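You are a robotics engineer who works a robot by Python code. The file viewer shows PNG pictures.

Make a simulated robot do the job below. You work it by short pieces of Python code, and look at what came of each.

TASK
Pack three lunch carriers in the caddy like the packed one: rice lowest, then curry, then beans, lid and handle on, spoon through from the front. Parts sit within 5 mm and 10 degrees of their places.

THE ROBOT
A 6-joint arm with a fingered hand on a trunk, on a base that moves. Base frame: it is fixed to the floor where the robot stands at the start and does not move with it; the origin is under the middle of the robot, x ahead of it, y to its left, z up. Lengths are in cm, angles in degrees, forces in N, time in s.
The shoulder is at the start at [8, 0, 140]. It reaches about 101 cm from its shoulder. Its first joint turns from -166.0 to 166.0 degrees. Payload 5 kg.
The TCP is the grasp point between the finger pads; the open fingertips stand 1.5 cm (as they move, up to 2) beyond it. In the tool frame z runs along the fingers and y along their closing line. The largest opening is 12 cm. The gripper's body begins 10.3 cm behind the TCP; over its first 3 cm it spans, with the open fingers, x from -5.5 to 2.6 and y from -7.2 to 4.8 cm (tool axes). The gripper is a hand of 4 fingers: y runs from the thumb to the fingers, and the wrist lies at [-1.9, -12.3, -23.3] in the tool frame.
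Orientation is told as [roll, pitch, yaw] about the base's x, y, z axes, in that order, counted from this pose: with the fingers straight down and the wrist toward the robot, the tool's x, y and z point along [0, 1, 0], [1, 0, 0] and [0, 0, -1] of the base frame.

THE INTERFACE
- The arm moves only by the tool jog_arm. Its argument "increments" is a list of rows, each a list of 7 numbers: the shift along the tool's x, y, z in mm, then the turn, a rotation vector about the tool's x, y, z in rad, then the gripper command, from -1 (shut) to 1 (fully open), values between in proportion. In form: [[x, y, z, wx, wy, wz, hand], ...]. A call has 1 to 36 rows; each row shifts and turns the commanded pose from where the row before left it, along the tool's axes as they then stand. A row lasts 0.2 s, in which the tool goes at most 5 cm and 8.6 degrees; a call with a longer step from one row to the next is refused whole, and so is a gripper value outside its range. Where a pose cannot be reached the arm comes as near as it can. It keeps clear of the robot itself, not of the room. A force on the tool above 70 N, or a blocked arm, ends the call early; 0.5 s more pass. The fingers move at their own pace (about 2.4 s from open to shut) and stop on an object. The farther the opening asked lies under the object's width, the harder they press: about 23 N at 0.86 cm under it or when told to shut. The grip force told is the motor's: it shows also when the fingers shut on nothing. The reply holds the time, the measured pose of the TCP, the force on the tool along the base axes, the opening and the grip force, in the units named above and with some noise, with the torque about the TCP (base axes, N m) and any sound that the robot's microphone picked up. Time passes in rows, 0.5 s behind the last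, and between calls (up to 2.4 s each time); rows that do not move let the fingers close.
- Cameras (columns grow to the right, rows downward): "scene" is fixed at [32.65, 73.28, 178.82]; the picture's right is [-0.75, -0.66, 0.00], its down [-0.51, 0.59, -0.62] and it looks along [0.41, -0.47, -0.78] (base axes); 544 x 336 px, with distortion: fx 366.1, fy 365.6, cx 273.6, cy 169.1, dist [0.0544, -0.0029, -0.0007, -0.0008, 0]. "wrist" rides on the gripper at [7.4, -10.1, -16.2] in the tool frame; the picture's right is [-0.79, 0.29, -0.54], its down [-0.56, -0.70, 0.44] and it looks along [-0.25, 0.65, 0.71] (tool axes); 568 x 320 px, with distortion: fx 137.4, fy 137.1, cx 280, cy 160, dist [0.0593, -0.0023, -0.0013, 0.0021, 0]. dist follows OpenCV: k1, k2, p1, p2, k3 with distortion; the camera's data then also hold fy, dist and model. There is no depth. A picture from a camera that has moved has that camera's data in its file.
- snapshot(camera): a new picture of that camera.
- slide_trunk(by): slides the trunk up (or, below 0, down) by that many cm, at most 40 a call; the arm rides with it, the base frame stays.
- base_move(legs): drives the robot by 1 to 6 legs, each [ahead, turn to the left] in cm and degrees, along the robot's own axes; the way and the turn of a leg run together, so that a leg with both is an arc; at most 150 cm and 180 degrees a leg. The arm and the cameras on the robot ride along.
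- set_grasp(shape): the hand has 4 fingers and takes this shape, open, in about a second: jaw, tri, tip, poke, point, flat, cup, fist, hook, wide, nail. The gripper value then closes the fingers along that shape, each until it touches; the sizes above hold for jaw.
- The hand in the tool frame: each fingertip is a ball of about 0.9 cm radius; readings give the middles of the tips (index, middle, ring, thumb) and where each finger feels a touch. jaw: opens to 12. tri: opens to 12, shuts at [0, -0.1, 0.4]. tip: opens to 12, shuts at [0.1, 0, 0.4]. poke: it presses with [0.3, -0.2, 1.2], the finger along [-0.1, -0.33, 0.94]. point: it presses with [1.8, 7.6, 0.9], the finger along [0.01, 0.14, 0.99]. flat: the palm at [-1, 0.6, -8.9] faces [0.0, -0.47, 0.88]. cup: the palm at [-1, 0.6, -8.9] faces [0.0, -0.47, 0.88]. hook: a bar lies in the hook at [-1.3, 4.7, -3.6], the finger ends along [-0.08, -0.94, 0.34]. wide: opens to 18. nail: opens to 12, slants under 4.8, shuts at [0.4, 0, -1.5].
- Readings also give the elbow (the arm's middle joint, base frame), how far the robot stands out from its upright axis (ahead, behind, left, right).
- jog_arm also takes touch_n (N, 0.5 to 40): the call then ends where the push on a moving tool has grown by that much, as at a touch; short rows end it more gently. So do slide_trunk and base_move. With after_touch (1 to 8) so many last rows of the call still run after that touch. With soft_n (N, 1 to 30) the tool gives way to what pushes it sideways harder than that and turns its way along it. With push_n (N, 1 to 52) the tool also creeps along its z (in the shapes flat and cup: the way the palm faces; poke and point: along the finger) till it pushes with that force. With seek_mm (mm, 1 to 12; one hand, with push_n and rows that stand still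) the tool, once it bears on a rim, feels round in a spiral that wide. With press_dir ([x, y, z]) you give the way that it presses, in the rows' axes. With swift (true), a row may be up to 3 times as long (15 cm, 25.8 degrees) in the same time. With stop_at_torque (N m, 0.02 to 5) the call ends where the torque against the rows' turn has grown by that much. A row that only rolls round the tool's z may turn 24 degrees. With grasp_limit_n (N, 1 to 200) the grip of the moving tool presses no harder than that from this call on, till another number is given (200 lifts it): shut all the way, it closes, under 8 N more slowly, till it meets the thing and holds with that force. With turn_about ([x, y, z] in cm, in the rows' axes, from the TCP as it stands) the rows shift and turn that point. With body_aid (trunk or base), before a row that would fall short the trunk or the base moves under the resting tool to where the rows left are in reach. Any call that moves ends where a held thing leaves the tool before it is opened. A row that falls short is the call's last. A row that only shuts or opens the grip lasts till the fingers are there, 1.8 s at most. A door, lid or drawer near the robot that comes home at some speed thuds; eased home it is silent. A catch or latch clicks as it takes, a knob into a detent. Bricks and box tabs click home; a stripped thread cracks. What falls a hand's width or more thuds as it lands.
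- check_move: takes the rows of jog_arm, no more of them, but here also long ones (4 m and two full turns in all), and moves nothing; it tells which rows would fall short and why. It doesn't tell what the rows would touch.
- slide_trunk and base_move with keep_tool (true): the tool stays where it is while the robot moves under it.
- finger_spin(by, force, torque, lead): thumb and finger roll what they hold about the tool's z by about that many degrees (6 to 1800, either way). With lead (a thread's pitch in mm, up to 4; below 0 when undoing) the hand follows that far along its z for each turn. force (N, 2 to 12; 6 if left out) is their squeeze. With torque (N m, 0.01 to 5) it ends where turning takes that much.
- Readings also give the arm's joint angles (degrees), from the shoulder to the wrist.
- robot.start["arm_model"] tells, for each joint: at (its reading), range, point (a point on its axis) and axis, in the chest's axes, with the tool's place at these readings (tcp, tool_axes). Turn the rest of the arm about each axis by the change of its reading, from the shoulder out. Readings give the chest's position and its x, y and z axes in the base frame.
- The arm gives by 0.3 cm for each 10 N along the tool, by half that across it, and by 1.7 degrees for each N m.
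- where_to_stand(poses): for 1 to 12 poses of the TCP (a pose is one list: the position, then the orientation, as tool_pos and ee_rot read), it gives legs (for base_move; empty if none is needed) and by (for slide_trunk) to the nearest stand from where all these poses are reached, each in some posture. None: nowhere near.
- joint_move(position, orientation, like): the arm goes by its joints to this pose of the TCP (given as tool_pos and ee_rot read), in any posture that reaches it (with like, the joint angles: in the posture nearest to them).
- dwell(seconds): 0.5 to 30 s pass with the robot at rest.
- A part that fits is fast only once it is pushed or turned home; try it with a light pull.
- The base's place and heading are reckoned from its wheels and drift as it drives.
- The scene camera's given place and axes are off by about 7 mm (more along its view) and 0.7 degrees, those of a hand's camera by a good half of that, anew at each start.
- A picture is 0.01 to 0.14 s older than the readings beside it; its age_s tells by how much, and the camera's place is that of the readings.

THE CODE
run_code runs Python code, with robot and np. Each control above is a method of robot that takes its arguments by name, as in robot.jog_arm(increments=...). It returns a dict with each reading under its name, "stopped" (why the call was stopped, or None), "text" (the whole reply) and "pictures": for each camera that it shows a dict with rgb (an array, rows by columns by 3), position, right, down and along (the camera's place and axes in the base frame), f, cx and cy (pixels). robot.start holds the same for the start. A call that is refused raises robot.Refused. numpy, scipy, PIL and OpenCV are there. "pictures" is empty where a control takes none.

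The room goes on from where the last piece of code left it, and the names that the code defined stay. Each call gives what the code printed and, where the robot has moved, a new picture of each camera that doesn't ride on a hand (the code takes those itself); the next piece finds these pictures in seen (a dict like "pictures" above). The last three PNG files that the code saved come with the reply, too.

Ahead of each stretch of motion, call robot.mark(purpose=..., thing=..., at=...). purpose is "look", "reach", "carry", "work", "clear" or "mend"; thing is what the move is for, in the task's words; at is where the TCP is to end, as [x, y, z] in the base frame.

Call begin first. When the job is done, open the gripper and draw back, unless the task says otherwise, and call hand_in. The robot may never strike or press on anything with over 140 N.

Request:
begin()

```text
The code runs in /workdir/runs/start0.
time: 0.0
tool_pos: [49.28, -15.72, 105.33]
ee_rot: [0.0, -0.3, 0.0]
ft_force: [0.1, -0.3, -0.2]
moment: [-0.01, 0.02, 0.0]
gripper_width: 11.97
gripper_force: 0.0
shape: jaw
fingertips: [[0.85, 6.81, 0.4], [-1.43, 6.88, 0.5], [-3.53, 6.86, 0.03], [-0.04, -6.88, 0.29]]
joint angles: [31.5, 13.5, 0.0, 136.0, 20.4, -115.2, -17.0]
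elbow: [19.23, -7.11, 101.62]
trunk travel left (down, up): [-67.9, 16.1]
robot x, y, heading: [0.0, -0.11, -0.0]
stands out: [58.4, 29.6, 33.8, 33.8]
chest position: [-0.06, -0.03, 140.0]
chest axes: [[1.0, 0.0, -0.0001], [0.0, 1.0, 0.0001], [0.0001, -0.0001, 1.0]]
at 0 s; pictures: scene
```

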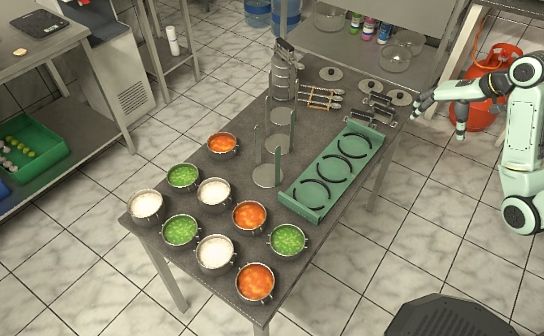

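```python
import numpy as np, cv2, json
from PIL import Image
print(robot.start.keys())
for k,v in robot.start.items():
    if k not in('pictures',): print(k, v)
s=robot.snapshot(camera='scene'); w=robot.snapshot(camera='wrist')
print({k:v for k,v in s['pictures']['scene'].items() if k!='rgb'})
print({k:v for k,v in w['pictures']['wrist'].items() if k!='rgb'})
im=s['pictures']['scene']['rgb']
Image.fromarray(im).resize((1632,1008),Image.LANCZOS).save('s.png')
Image.fromarray(w['pictures']['wrist']['rgb']).resize((1704,960),Image.LANCZOS).save('w.png')
```

```text
dict_keys(['stopped', 'text', 'time', 'tool_pos', 'ee_rot', 'ft_force', 'moment', 'gripper_width', 'gripper_force', 'shape', 'fingertips', 'joint angles', 'elbow', 'trunk travel left (down, up)', 'robot x, y, heading', 'stands out', 'chest position', 'chest axes', 'pictures', 'arm_model'])
stopped None
text time: 0.0
tool_pos: [49.28, -15.72, 105.33]
ee_rot: [0.0, -0.3, 0.0]
ft_force: [0.1, -0.3, -0.2]
moment: [-0.01, 0.02, 0.0]
gripper_width: 11.97
gripper_force: 0.0
shape: jaw
fingertips: [[0.85, 6.81, 0.4], [-1.43, 6.88, 0.5], [-3.53, 6.86, 0.03], [-0.04, -6.88, 0.29]]
joint angles: [31.5, 13.5, 0.0, 136.0, 20.4, -115.2, -17.0]
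elbow: [19.23, -7.11, 101.62]
trunk travel left (down, up): [-67.9, 16.1]
robot x, y, heading: [0.0, -0.11, -0.0]
stands out: [58.4, 29.6, 33.8, 33.8]
chest position: [-0.06, -0.03, 140.0]
chest axes: [[1.0, 0.0, -0.0001], [0.0, 1.0, 0.0001], [0.0001, -0.0001, 1.0]]
time 0.0
tool_pos [49.28, -15.72, 105.33]
ee_rot [0.0, -0.3, 0.0]
ft_force [0.1, -0.3, -0.2]
moment [-0.01, 0.02, 0.0]
gripper_width 11.97
gripper_force 0.0
shape jaw
fingertips [[0.85, 6.81, 0.4], [-1.43, 6.88, 0.5], [-3.53, 6.86, 0.03], [-0.04, -6.88, 0.29]]
joint angles [31.5, 13.5, 0.0, 136.0, 20.4, -115.2, -17.0]
elbow [19.23, -7.11, 101.62]
trunk travel left (down, up) [-67.9, 16.1]
robot x, y, heading [0.0, -0.11, -0.0]
stands out [58.4, 29.6, 33.8, 33.8]
chest position [-0.06, -0.03, 140.0]
chest axes [[1.0, 0.0, -0.0001], [0.0, 1.0, 0.0001], [0.0001, -0.0001, 1.0]]
arm_model {'at': [31.51, 13.5, 0.0, 136.02, 20.36, -115.17, -17.05], 'range': [[-164.0, 164.0], [-66.0, 124.0], [0.0, 0.0], [2.0, 147.0], [-164.0, 164.0], [-115.0, 115.0], [-172.0, 172.0]], 'point': [[7.99, 0.01, 10.51], [7.99, 0.01, 0.01], [10.42, -1.48, -11.87], [19.3, -6.93, -38.68], [26.85, -11.55, -31.27], [36.84, -17.68, -11.35], [41.07, -17.69, -16.93]], 'axis': [[0.0001, -0.0001, -1.0], [-0.5227, -0.8525, 0.0], [0.0, 0.0, 0.0], [-0.5227, -0.8525, 0.0], [0.4324, -0.2651, 0.8618], [-0.2343, -0.956, -0.1765], [0.6042, -0.001, -0.7969]], 'slides': [False, False, False, False, False, False, False], 'tcp': [49.21, -15.76, -34.61], 'tool_axes': [[0.0008, 1.0, -0.0007], [1.0, -0.0007, 0.003], [0.003, -0.0007, -1.0]]}
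{'position': array([ 32.65,  73.28, 178.82]), 'right': array([-0.7522, -0.659 ,  0.    ]), 'down': array([-0.5147,  0.5876, -0.6244]), 'along': array([ 0.4114, -0.4696, -0.7811]), 'f': 366.1, 'cx': 273.6, 'cy': 169.1, 'fy': 365.6, 'dist': array([ 0.0544, -0.0029, -0.0007, -0.0008,  0.    ]), 'model': 'radial', 'age_s': 0.041}
{'position': array([ 39.03,  -8.21, 121.56]), 'right': array([ 0.2855, -0.79  ,  0.5426]), 'down': array([-0.6997, -0.5587, -0.4454]), 'along': array([ 0.655 , -0.2525, -0.7122]), 'f': 137.4, 'cx': 280.0, 'cy': 160.0, 'fy': 137.1, 'dist': array([ 0.0593, -0.0023, -0.0013,  0.0021,  0.    ]), 'model': 'radial', 'age_s': 0.024}
at 0 s; pictures: s.png, w.png
```

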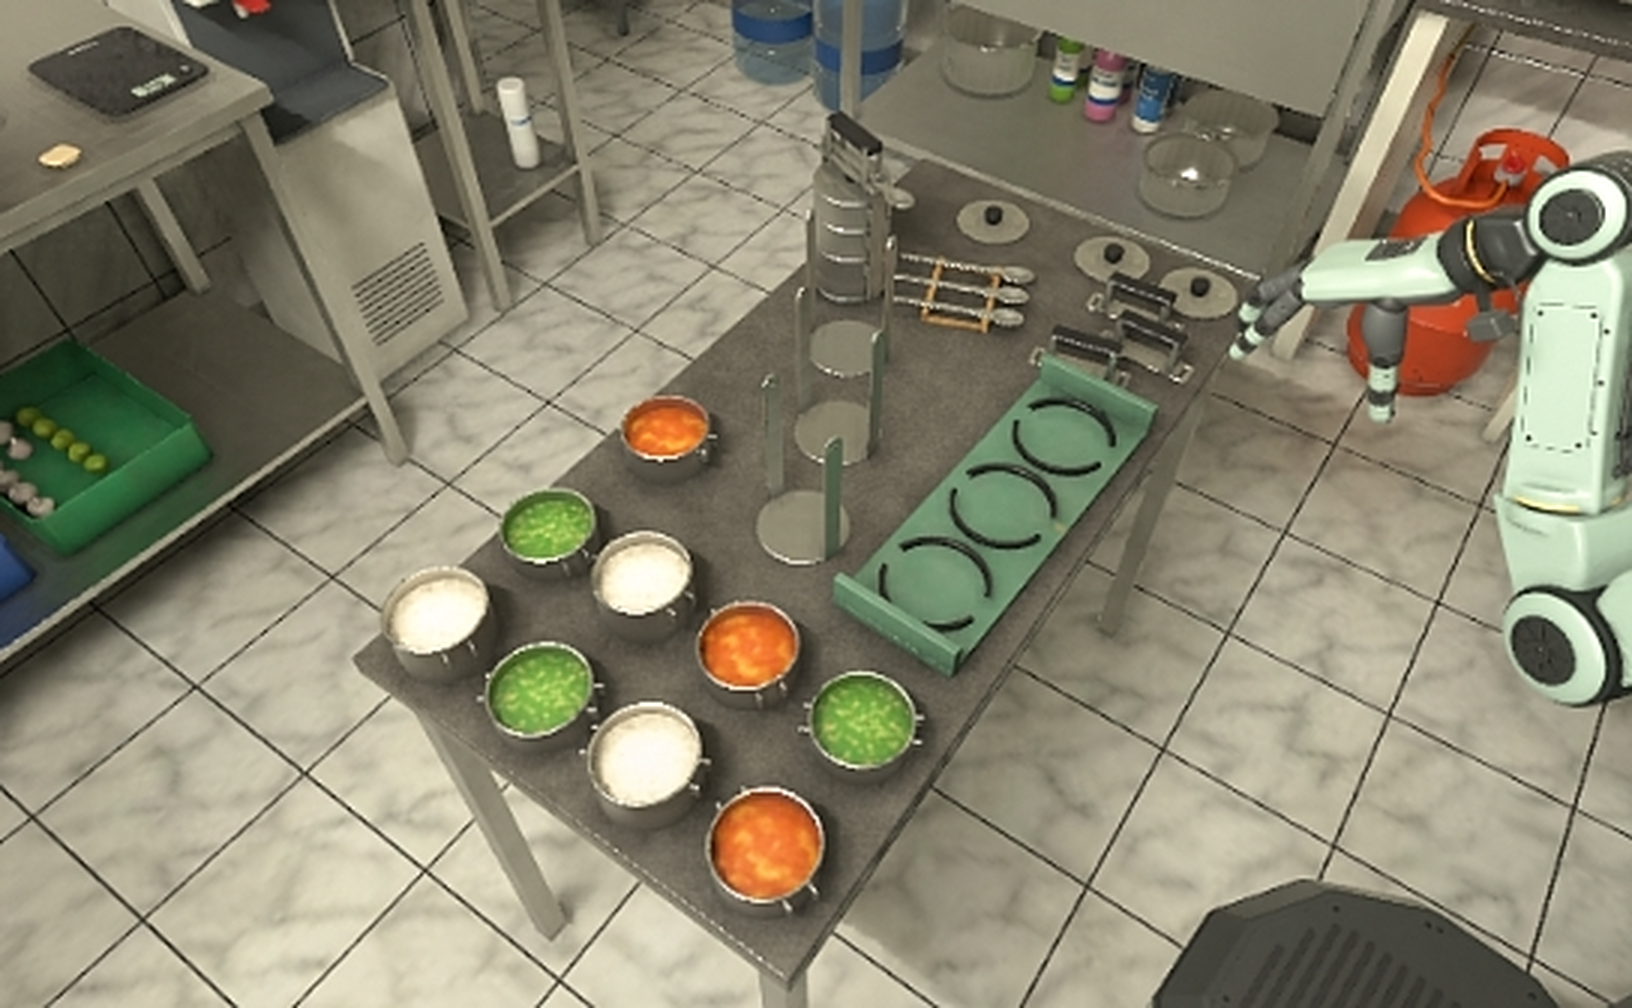

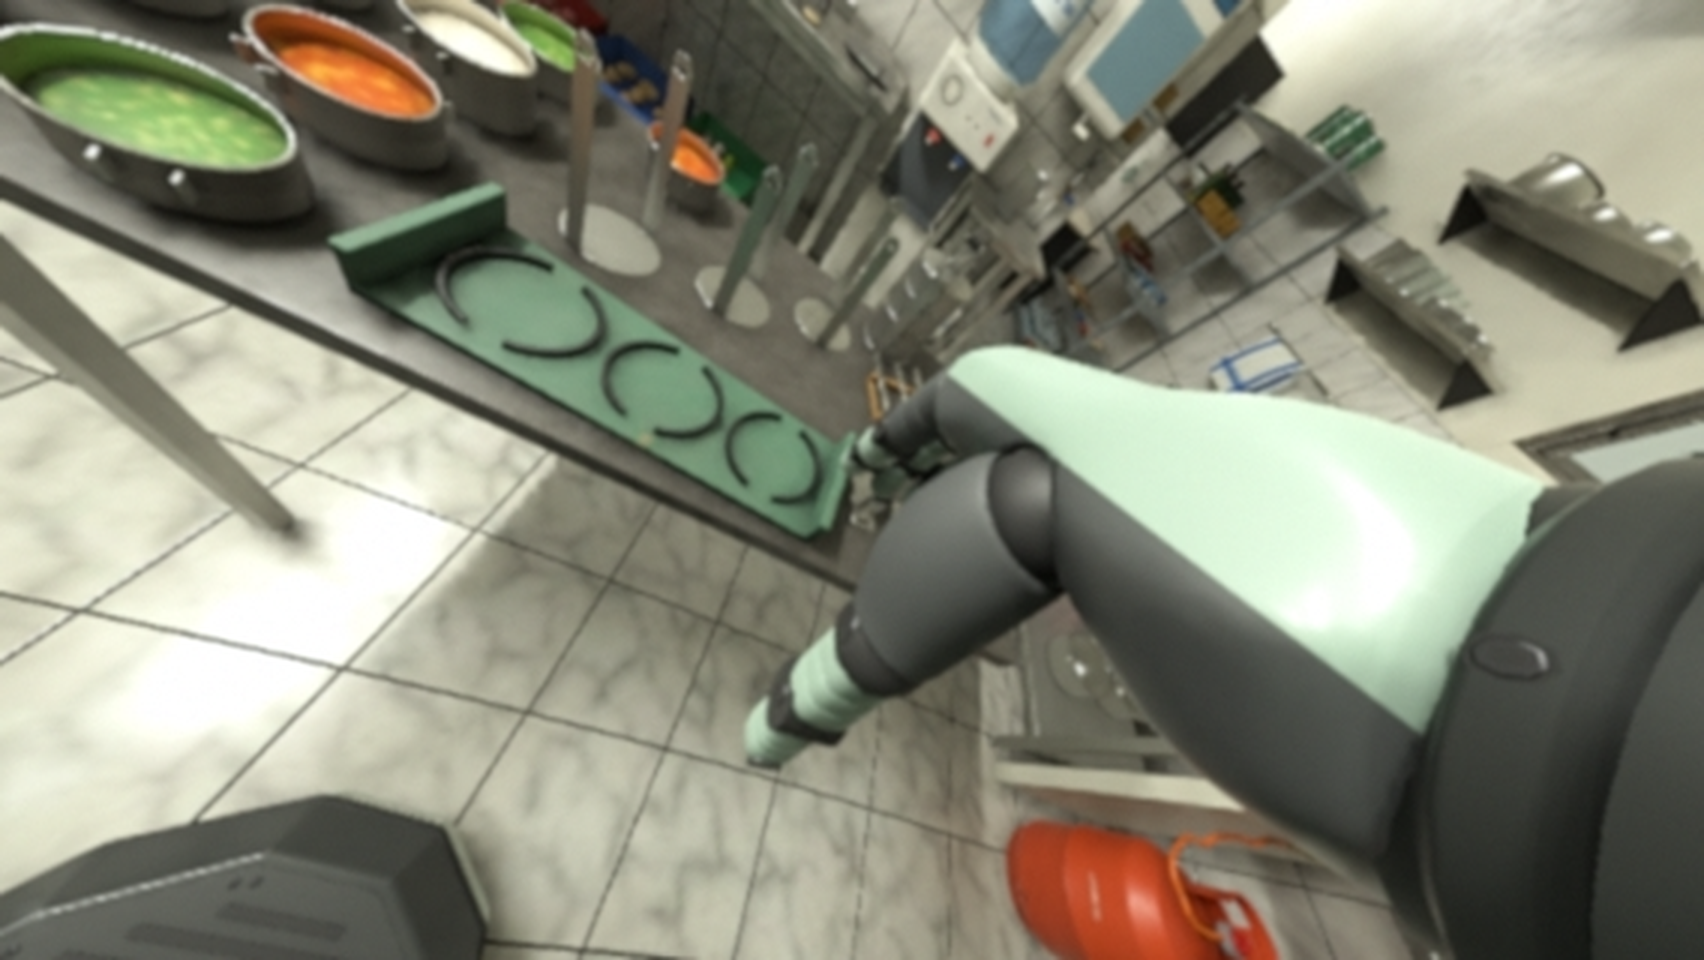

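```python
def avg(cam,n=12):
    ims=[];p=None
    for i in range(n):
        p=robot.snapshot(camera=cam)['pictures'][cam]; ims.append(p['rgb'].astype(np.float32))
    q=dict(p); q['rgb']=np.mean(ims,0); q['sd']=np.std(ims,0).mean()
    return q
S0=avg('scene',24); W0=avg('wrist',12)
print(S0['sd'],W0['sd'], robot.snapshot(camera='scene').keys())
def crop(p,x0,y0,x1,y1,sc,name=None,grid=10,gain=1.0,gamma=1.0):
    im=p['rgb'] if isinstance(p,dict) else p
    M=np.array([[1/sc,0,x0+0.5/sc-0.5],[0,1/sc,y0+0.5/sc-0.5]])
    o=cv2.warpAffine(np.asarray(im,np.float32),M,(int((x1-x0)*sc),int((y1-y0)*sc)),flags=cv2.INTER_CUBIC|cv2.WARP_INVERSE_MAP)
    o=(np.clip(o*gain/255,0,1)**gamma*255).astype(np.uint8).copy()
    if grid:
        for x in range((x0//grid+1)*grid,x1,grid):
            X=int((x-x0+0.5)*sc); cv2.line(o,(X,0),(X,8),(255,255,0),1); cv2.putText(o,str(x),(X-12,20),0,0.4,(255,255,0),1)
        for y in range((y0//grid+1)*grid,y1,grid):
            Y=int((y-y0+0.5)*sc); cv2.line(o,(0,Y),(8,Y),(255,255,0),1); cv2.putText(o,str(y),(10,Y+4),0,0.4,(255,255,0),1)
    if name: Image.fromarray(o).save(name)
    return o
crop(S0,255,25,365,125,10,'a.png',gamma=0.8)
crop(S0,310,55,425,145,12,'b.png',gamma=0.8)
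crop(S0,235,70,400,235,7,'c.png',gamma=0.8)
```

```text
0.74248815 6.9818835 dict_keys(['stopped', 'text', 'taken', 'pictures'])
at 0 s; pictures: a.png, b.png, c.png
```

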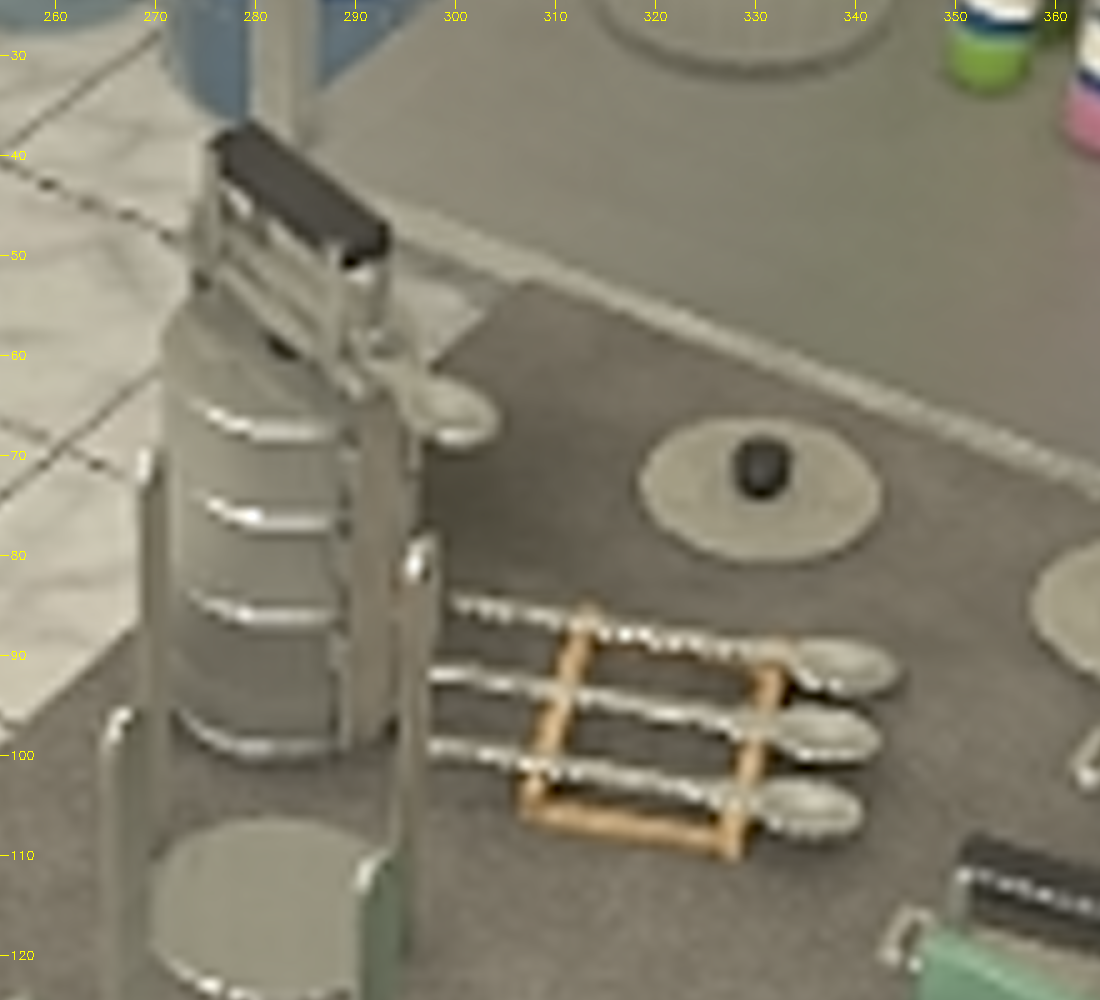

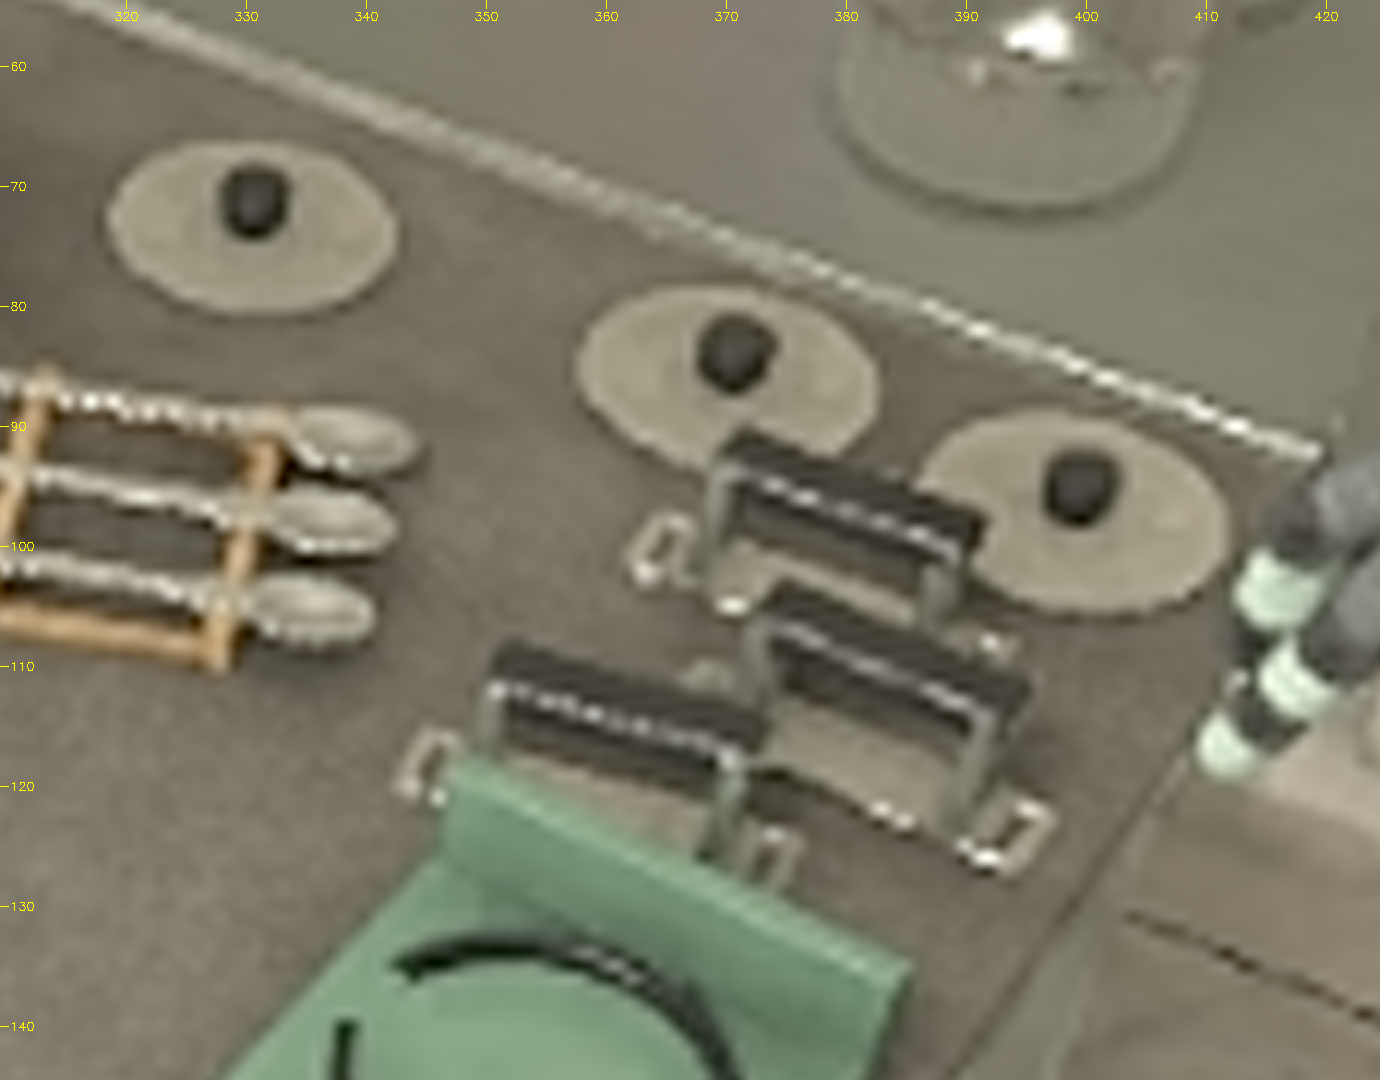

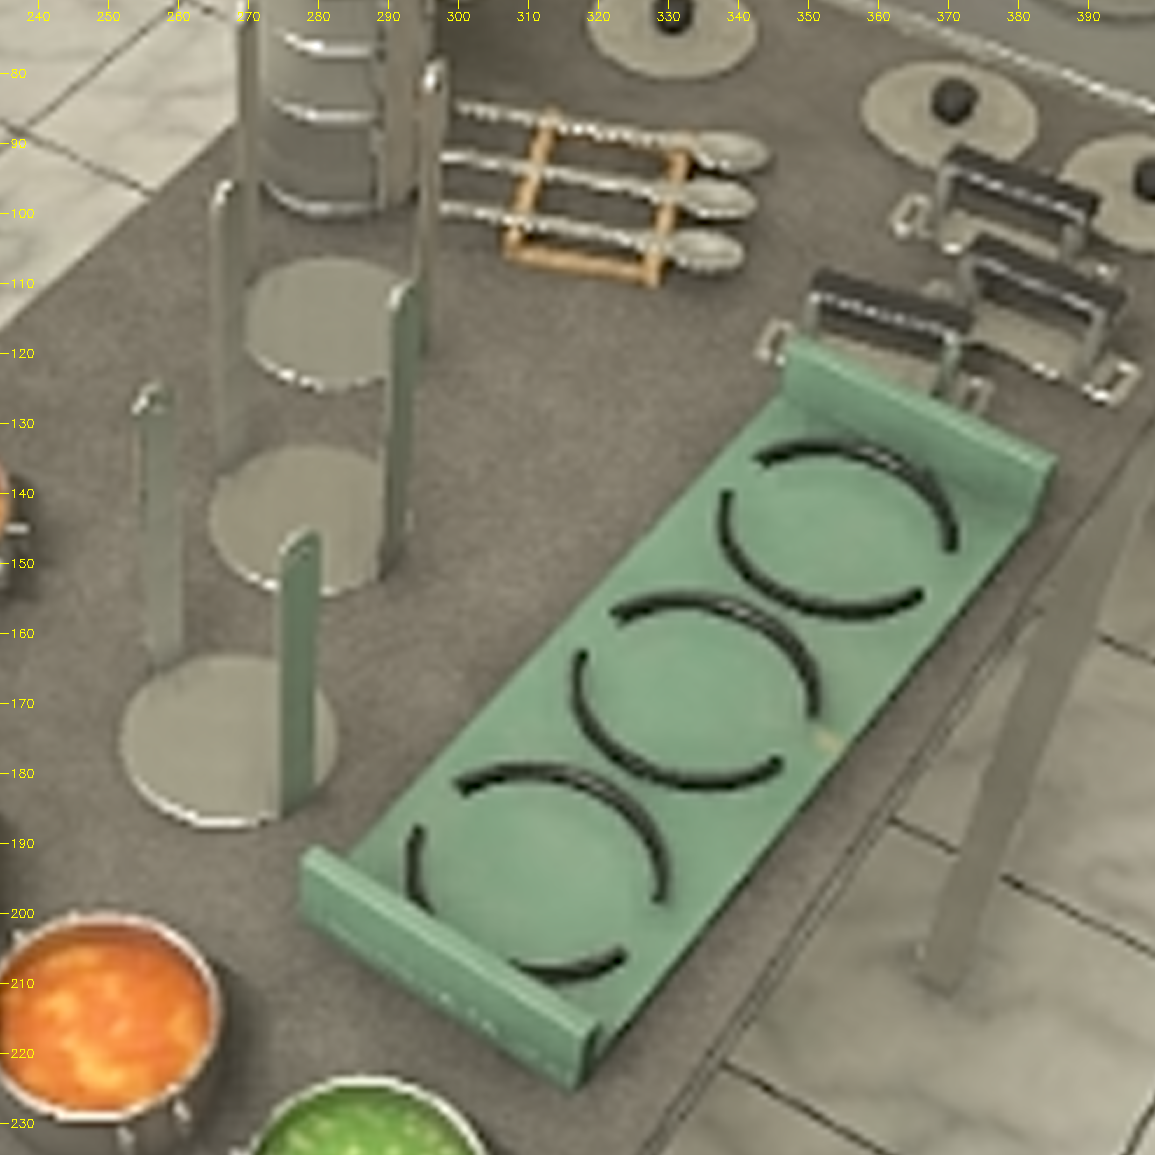

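```python
crop(S0,115,120,320,320,6,'a.png',gamma=0.8)
crop(W0,0,0,320,190,5,'b.png',gamma=0.8,grid=20)
crop(W0,170,0,330,140,9,'c.png',gamma=0.8)
```

```text
at 0 s; pictures: a.png, b.png, c.png
```

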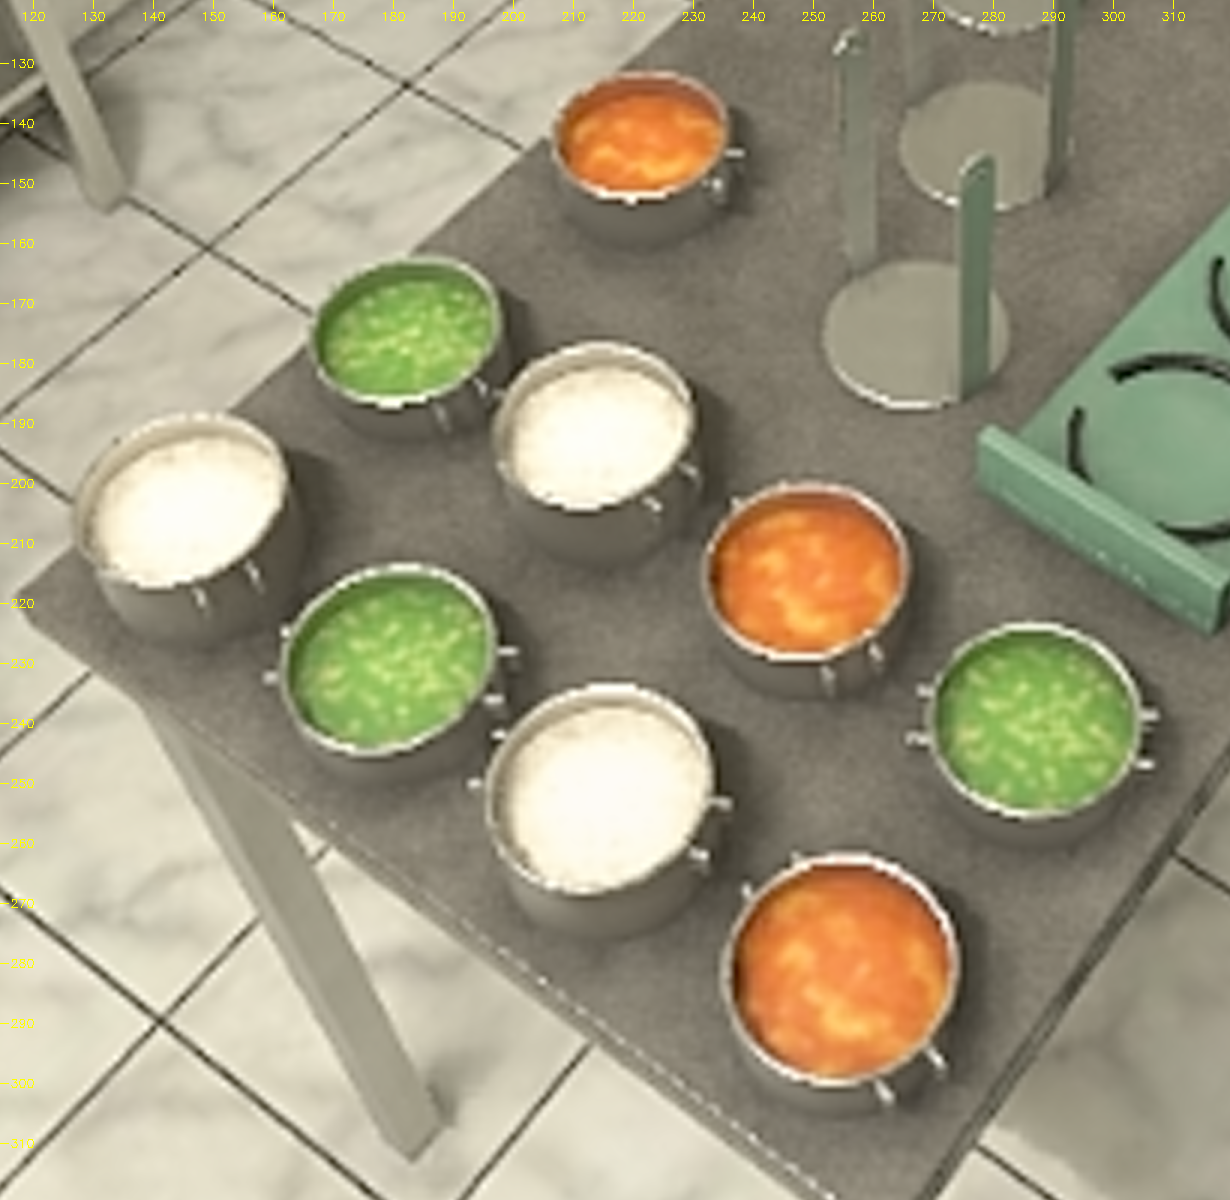

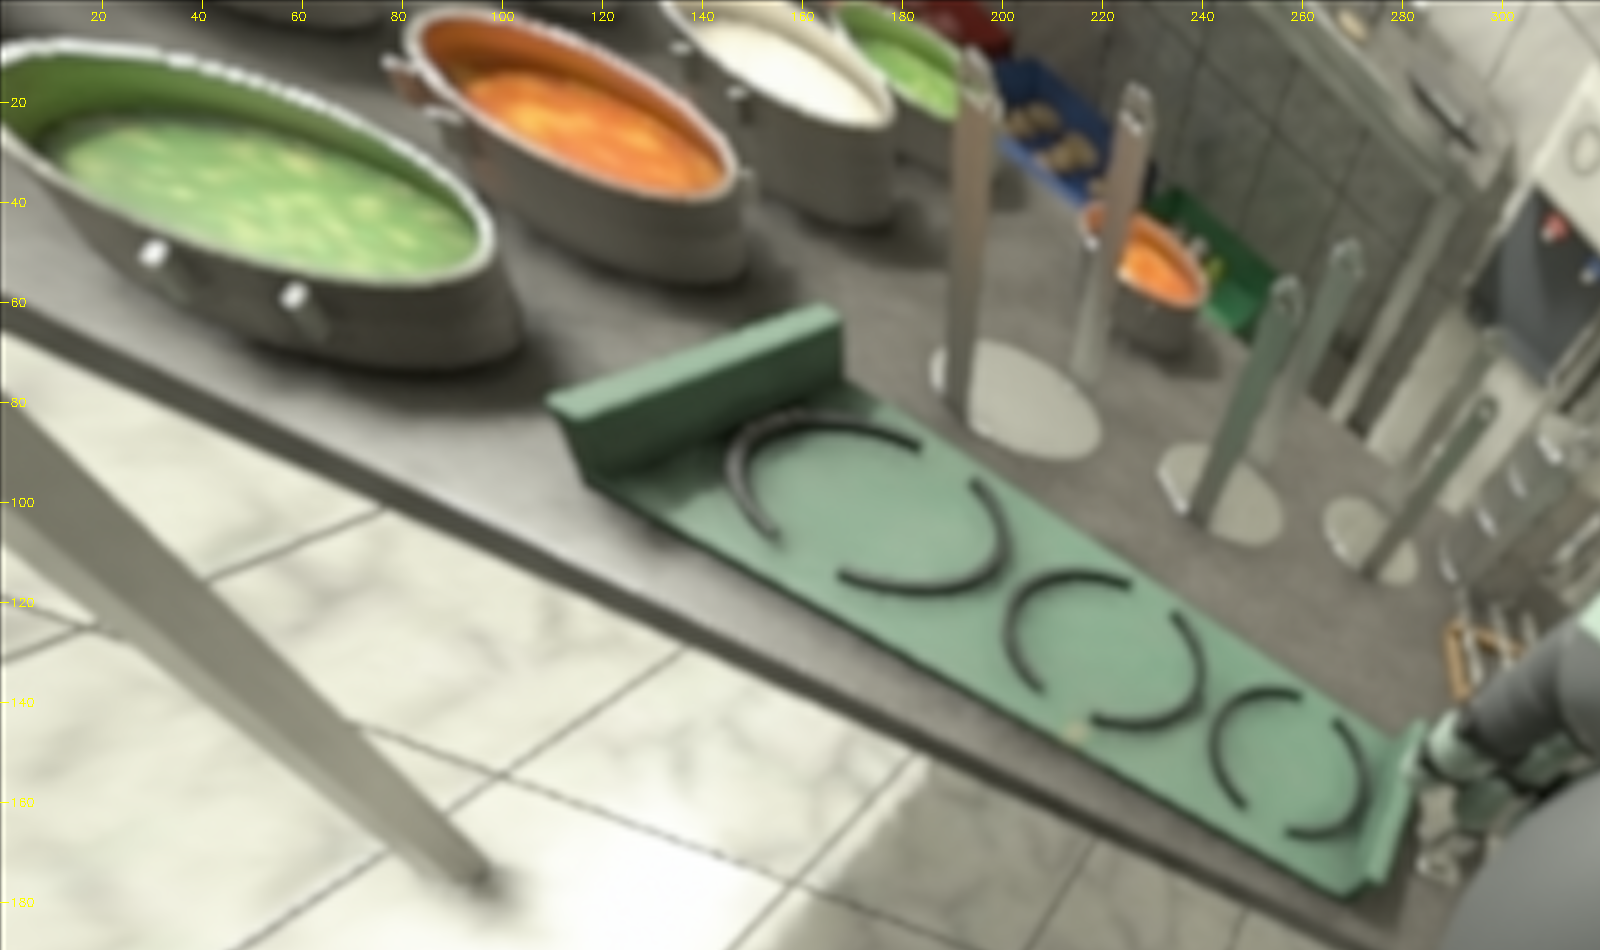

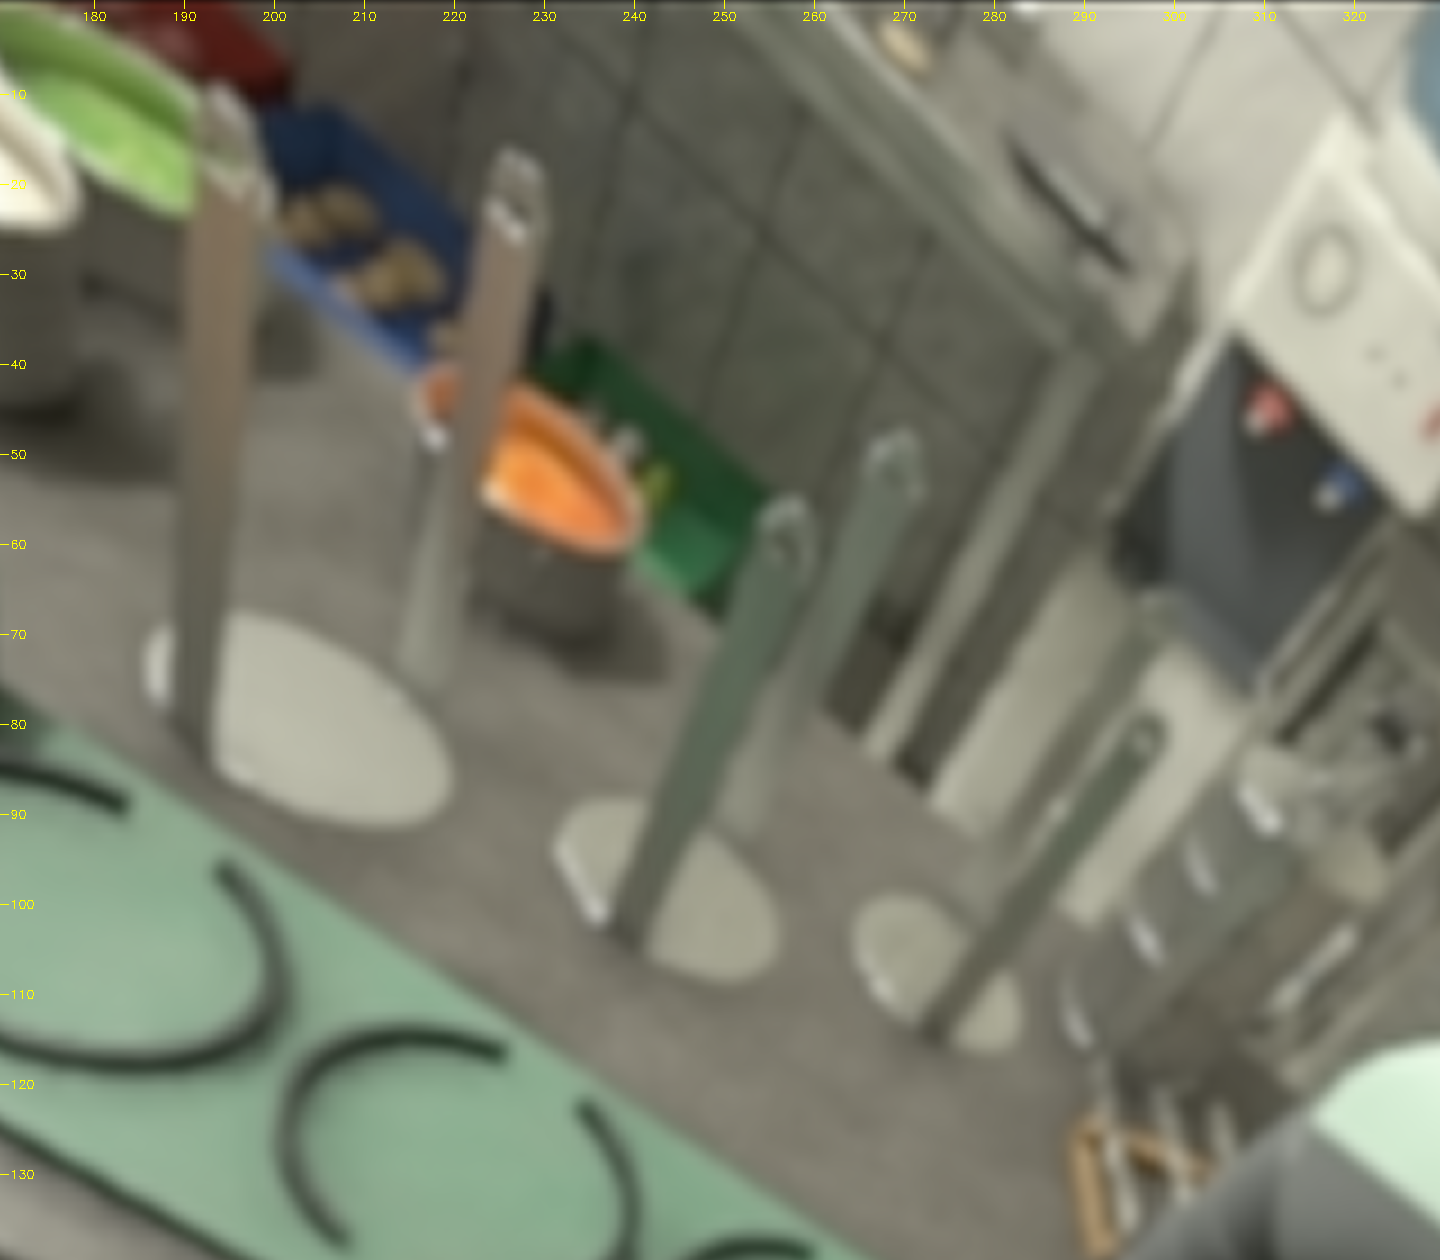

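```python
from scipy.spatial.transform import Rotation as Rot
from scipy.optimize import least_squares
def camR(p): 
    M=np.array([p['right'],p['down'],p['along']],float); u,s,vt=np.linalg.svd(M); return u@vt
def KK(p): return np.array([[p['f'],0,p['cx']],[0,p['fy'],p['cy']],[0,0,1.]])
def proj(p,X):
    X=np.atleast_2d(np.asarray(X,float)); c=(X-p['position'])@camR(p).T
    x=c[:,0]/c[:,2]; y=c[:,1]/c[:,2]; k1,k2,p1,p2,k3=p['dist']; r2=x*x+y*y
    rad=1+k1*r2+k2*r2*r2+k3*r2**3
    xd=x*rad+2*p1*x*y+p2*(r2+2*x*x); yd=y*rad+p1*(r2+2*y*y)+2*p2*x*y
    return np.c_[p['f']*xd+p['cx'],p['fy']*yd+p['cy']]
def ray(p,uv):
    uv=np.atleast_2d(np.asarray(uv,float)); xd=(uv[:,0]-p['cx'])/p['f']; yd=(uv[:,1]-p['cy'])/p['fy']
    x=xd.copy();y=yd.copy();k1,k2,p1,p2,k3=p['dist']
    for i in range(60):
        r2=x*x+y*y; rad=1+k1*r2+k2*r2*r2+k3*r2**3
        x=0.5*x+0.5*(xd-2*p1*x*y-p2*(r2+2*x*x))/rad; y=0.5*y+0.5*(yd-p1*(r2+2*y*y)-2*p2*x*y)/rad
    d=np.c_[x,y,np.ones(len(x))]@camR(p); return d/np.linalg.norm(d,axis=1)[:,None]
def onz(p,uv,z):
    d=ray(p,uv); t=(z-p['position'][2])/d[:,2]; return p['position']+d*t[:,None]
def tri(obs):
    A=np.zeros((3,3));b=np.zeros(3)
    for p,uv in obs:
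        d=ray(p,uv)[0]; M=np.eye(3)-np.outer(d,d); A+=M; b+=M@p['position']
    X=np.linalg.solve(A,b)
    return X,[np.round(proj(p,X)[0]-uv,1) for p,uv in obs]
np.set_printoptions(precision=2,suppress=True,linewidth=150)
def cs(x0,y0,sc): return lambda X,Y:(x0+(X+0.5)/sc-0.5,y0+(Y+0.5)/sc-0.5)
s=cs(235,70,7); w=cs(0,0,5); w2=cs(170,0,9)
pairs={'a1':(s(459,788),w(920,447)) ,'a1b':(s(418,828),w(920,447)),'a1c':(s(459,788),w(975,482)),
'a1d':(s(660,902),w(840,576)),'a1e':(s(624,956),w(778,540)),
'a2a':(s(582,652),w(1130,586)),'a2b':(s(613,618),w(1176,614)),'a2c':(s(814,716),w(1093,720)),'a2d':(s(780,764),w(1043,690)),
'a3a':(s(727,492),w(1300,696)),'a3b':(s(758,463),w(1336,722)),'a3c':(s(951,550),w(1287,832)),'a3d':(s(921,595),w(1246,808)),
'spot':(s(826,741),w(1074,735)),
'd1':(s(228,741),w2(300,720)),'d2':(s(310,520),w2(668,890)),'d3':(s(332,322),w2(938,972)),
't1n':(s(302,532),w2(220,88)),'t1f':(s(153,386),w2(515,150)),'t2n':(s(404,282),w2(790,497)),'t2f':(s(226,182),w2(900,430)),'t3n':(s(436,62),w2(1152,712)),
'w1':(s(312,848),w(825,305)),'w2':(s(590,1035),w(560,402))}
for k,(a,b) in pairs.items(): print(k,*tri([(S0,a),(W0,b)]))
```

```text
a1 [72.45 15.31 85.51] [array([-0.6, -1.4]), array([-1.5,  0.8])]
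a1b [73.83 16.7  83.38] [array([-1.1, -2.8]), array([-3. ,  1.5])]
a1c [73.98 13.55 83.37] [array([-1.2, -3.2]), array([-3.3,  1.7])]
a1d [63.04 12.81 83.22] [array([-1.4, -2.4]), array([-3.2,  1.7])]
a1e [62.87 15.9  82.86] [array([-1.8, -3. ]), array([-4.2,  2.1])]
a2a [74.53  3.16 83.44] [array([-0.9, -3. ]), array([-2.8,  1.6])]
a2b [75.01 -0.02 83.12] [array([-1. , -3.6]), array([-3.2,  1.8])]
a2c [63.94 -0.95 83.12] [array([-1.3, -2.7]), array([-2.8,  1.9])]
a2d [63.77  2.25 82.89] [array([-1.6, -3.1]), array([-3.5,  2.2])]
a3a [ 75.27 -10.23  83.67] [array([-0.6, -3.2]), array([-2.7,  1.5])]
a3b [ 75.52 -13.49  83.28] [array([-0.5, -3.5]), array([-3. ,  1.5])]
a3c [ 64.71 -14.46  83.22] [array([-0.9, -2.9]), array([-2.7,  1.8])]
a3d [ 64.51 -11.3   82.93] [array([-1.2, -3.4]), array([-3.2,  2.2])]
spot [62.89 -0.62 82.3 ] [array([-1.3, -2.5]), array([-2.7,  1.9])]
d1 [84.62 17.71 81.89] [array([-0.9, -3. ]), array([-2.7,  1.3])]
d2 [90.96  4.1  82.02] [array([-0.5, -3. ]), array([-2.3,  1.2])]
d3 [99.48 -7.91 82.4 ] [array([-0. , -3.4]), array([-2.4,  1.1])]
t1n [ 79.19  18.6  101.39] [array([-0.5, -3.3]), array([-3.8,  1.8])]
t1f [ 89.46  16.38 101.46] [array([-0.2, -3.2]), array([-3. ,  1.6])]
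t2n [ 85.39   4.2  101.45] [array([ 0. , -2.9]), array([-2.7,  1.4])]
t2f [ 95.91   4.28 101.5 ] [array([ 0.2, -3.1]), array([-2.7,  1.3])]
t3n [ 94.1   -9.07 101.35] [array([ 0.5, -2.7]), array([-2.4,  1. ])]
w1 [75.07 22.78 87.01] [array([-1.1, -2.8]), array([-3.3,  1.4])]
w2 [60.59 22.13 86.4 ] [array([-2.1, -3.2]), array([-6.1,  2.2])]
at 0 s; pictures: none, as the robot has not moved
```

```python
import time, os
print(os.cpu_count())
def ortho(p,z,x0,x1,y0,y1,sc,name=None,gamma=0.8,grid=5):
    # picture: up = +x, left = +y
    H=int((x1-x0)*sc);Wd=int((y1-y0)*sc)
    xs=x1-(np.arange(H)+.5)/sc; ys=y1-(np.arange(Wd)+.5)/sc
    X,Y=np.meshgrid(xs,ys,indexing='ij'); P=np.c_[X.ravel(),Y.ravel(),np.full(X.size,z)]
    uv=proj(p,P).astype(np.float32)
    o=cv2.remap(np.asarray(p['rgb'],np.float32),uv[:,0].reshape(H,Wd),uv[:,1].reshape(H,Wd),cv2.INTER_CUBIC)
    o=(np.clip(o/255,0,1)**gamma*255).astype(np.uint8).copy()
    if grid:
        for x in np.arange(np.ceil(x0/grid)*grid,x1,grid):
            r=int((x1-x)*sc); cv2.line(o,(0,r),(8,r),(255,255,0),1); cv2.putText(o,'%g'%x,(10,r+4),0,0.4,(255,255,0),1)
            for y in np.arange(np.ceil(y0/grid)*grid,y1,grid): cv2.circle(o,(int((y1-y)*sc),r),1,(0,255,255),-1)
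        for y in np.arange(np.ceil(y0/grid)*grid,y1,grid):
            c=int((y1-y)*sc); cv2.line(o,(c,0),(c,8),(255,255,0),1); cv2.putText(o,'%g'%y,(c-10,20),0,0.4,(255,255,0),1)
    if name: Image.fromarray(o).save(name)
    return o
ortho(S0,82,50,130,-65,75,11,'a.png')
ortho(S0,87,50,125,10,75,15,'b.png')
crop(S0,395,40,544,240,6,'c.png')
```

```text
2
at 0 s; pictures: a.png, b.png, c.png
```

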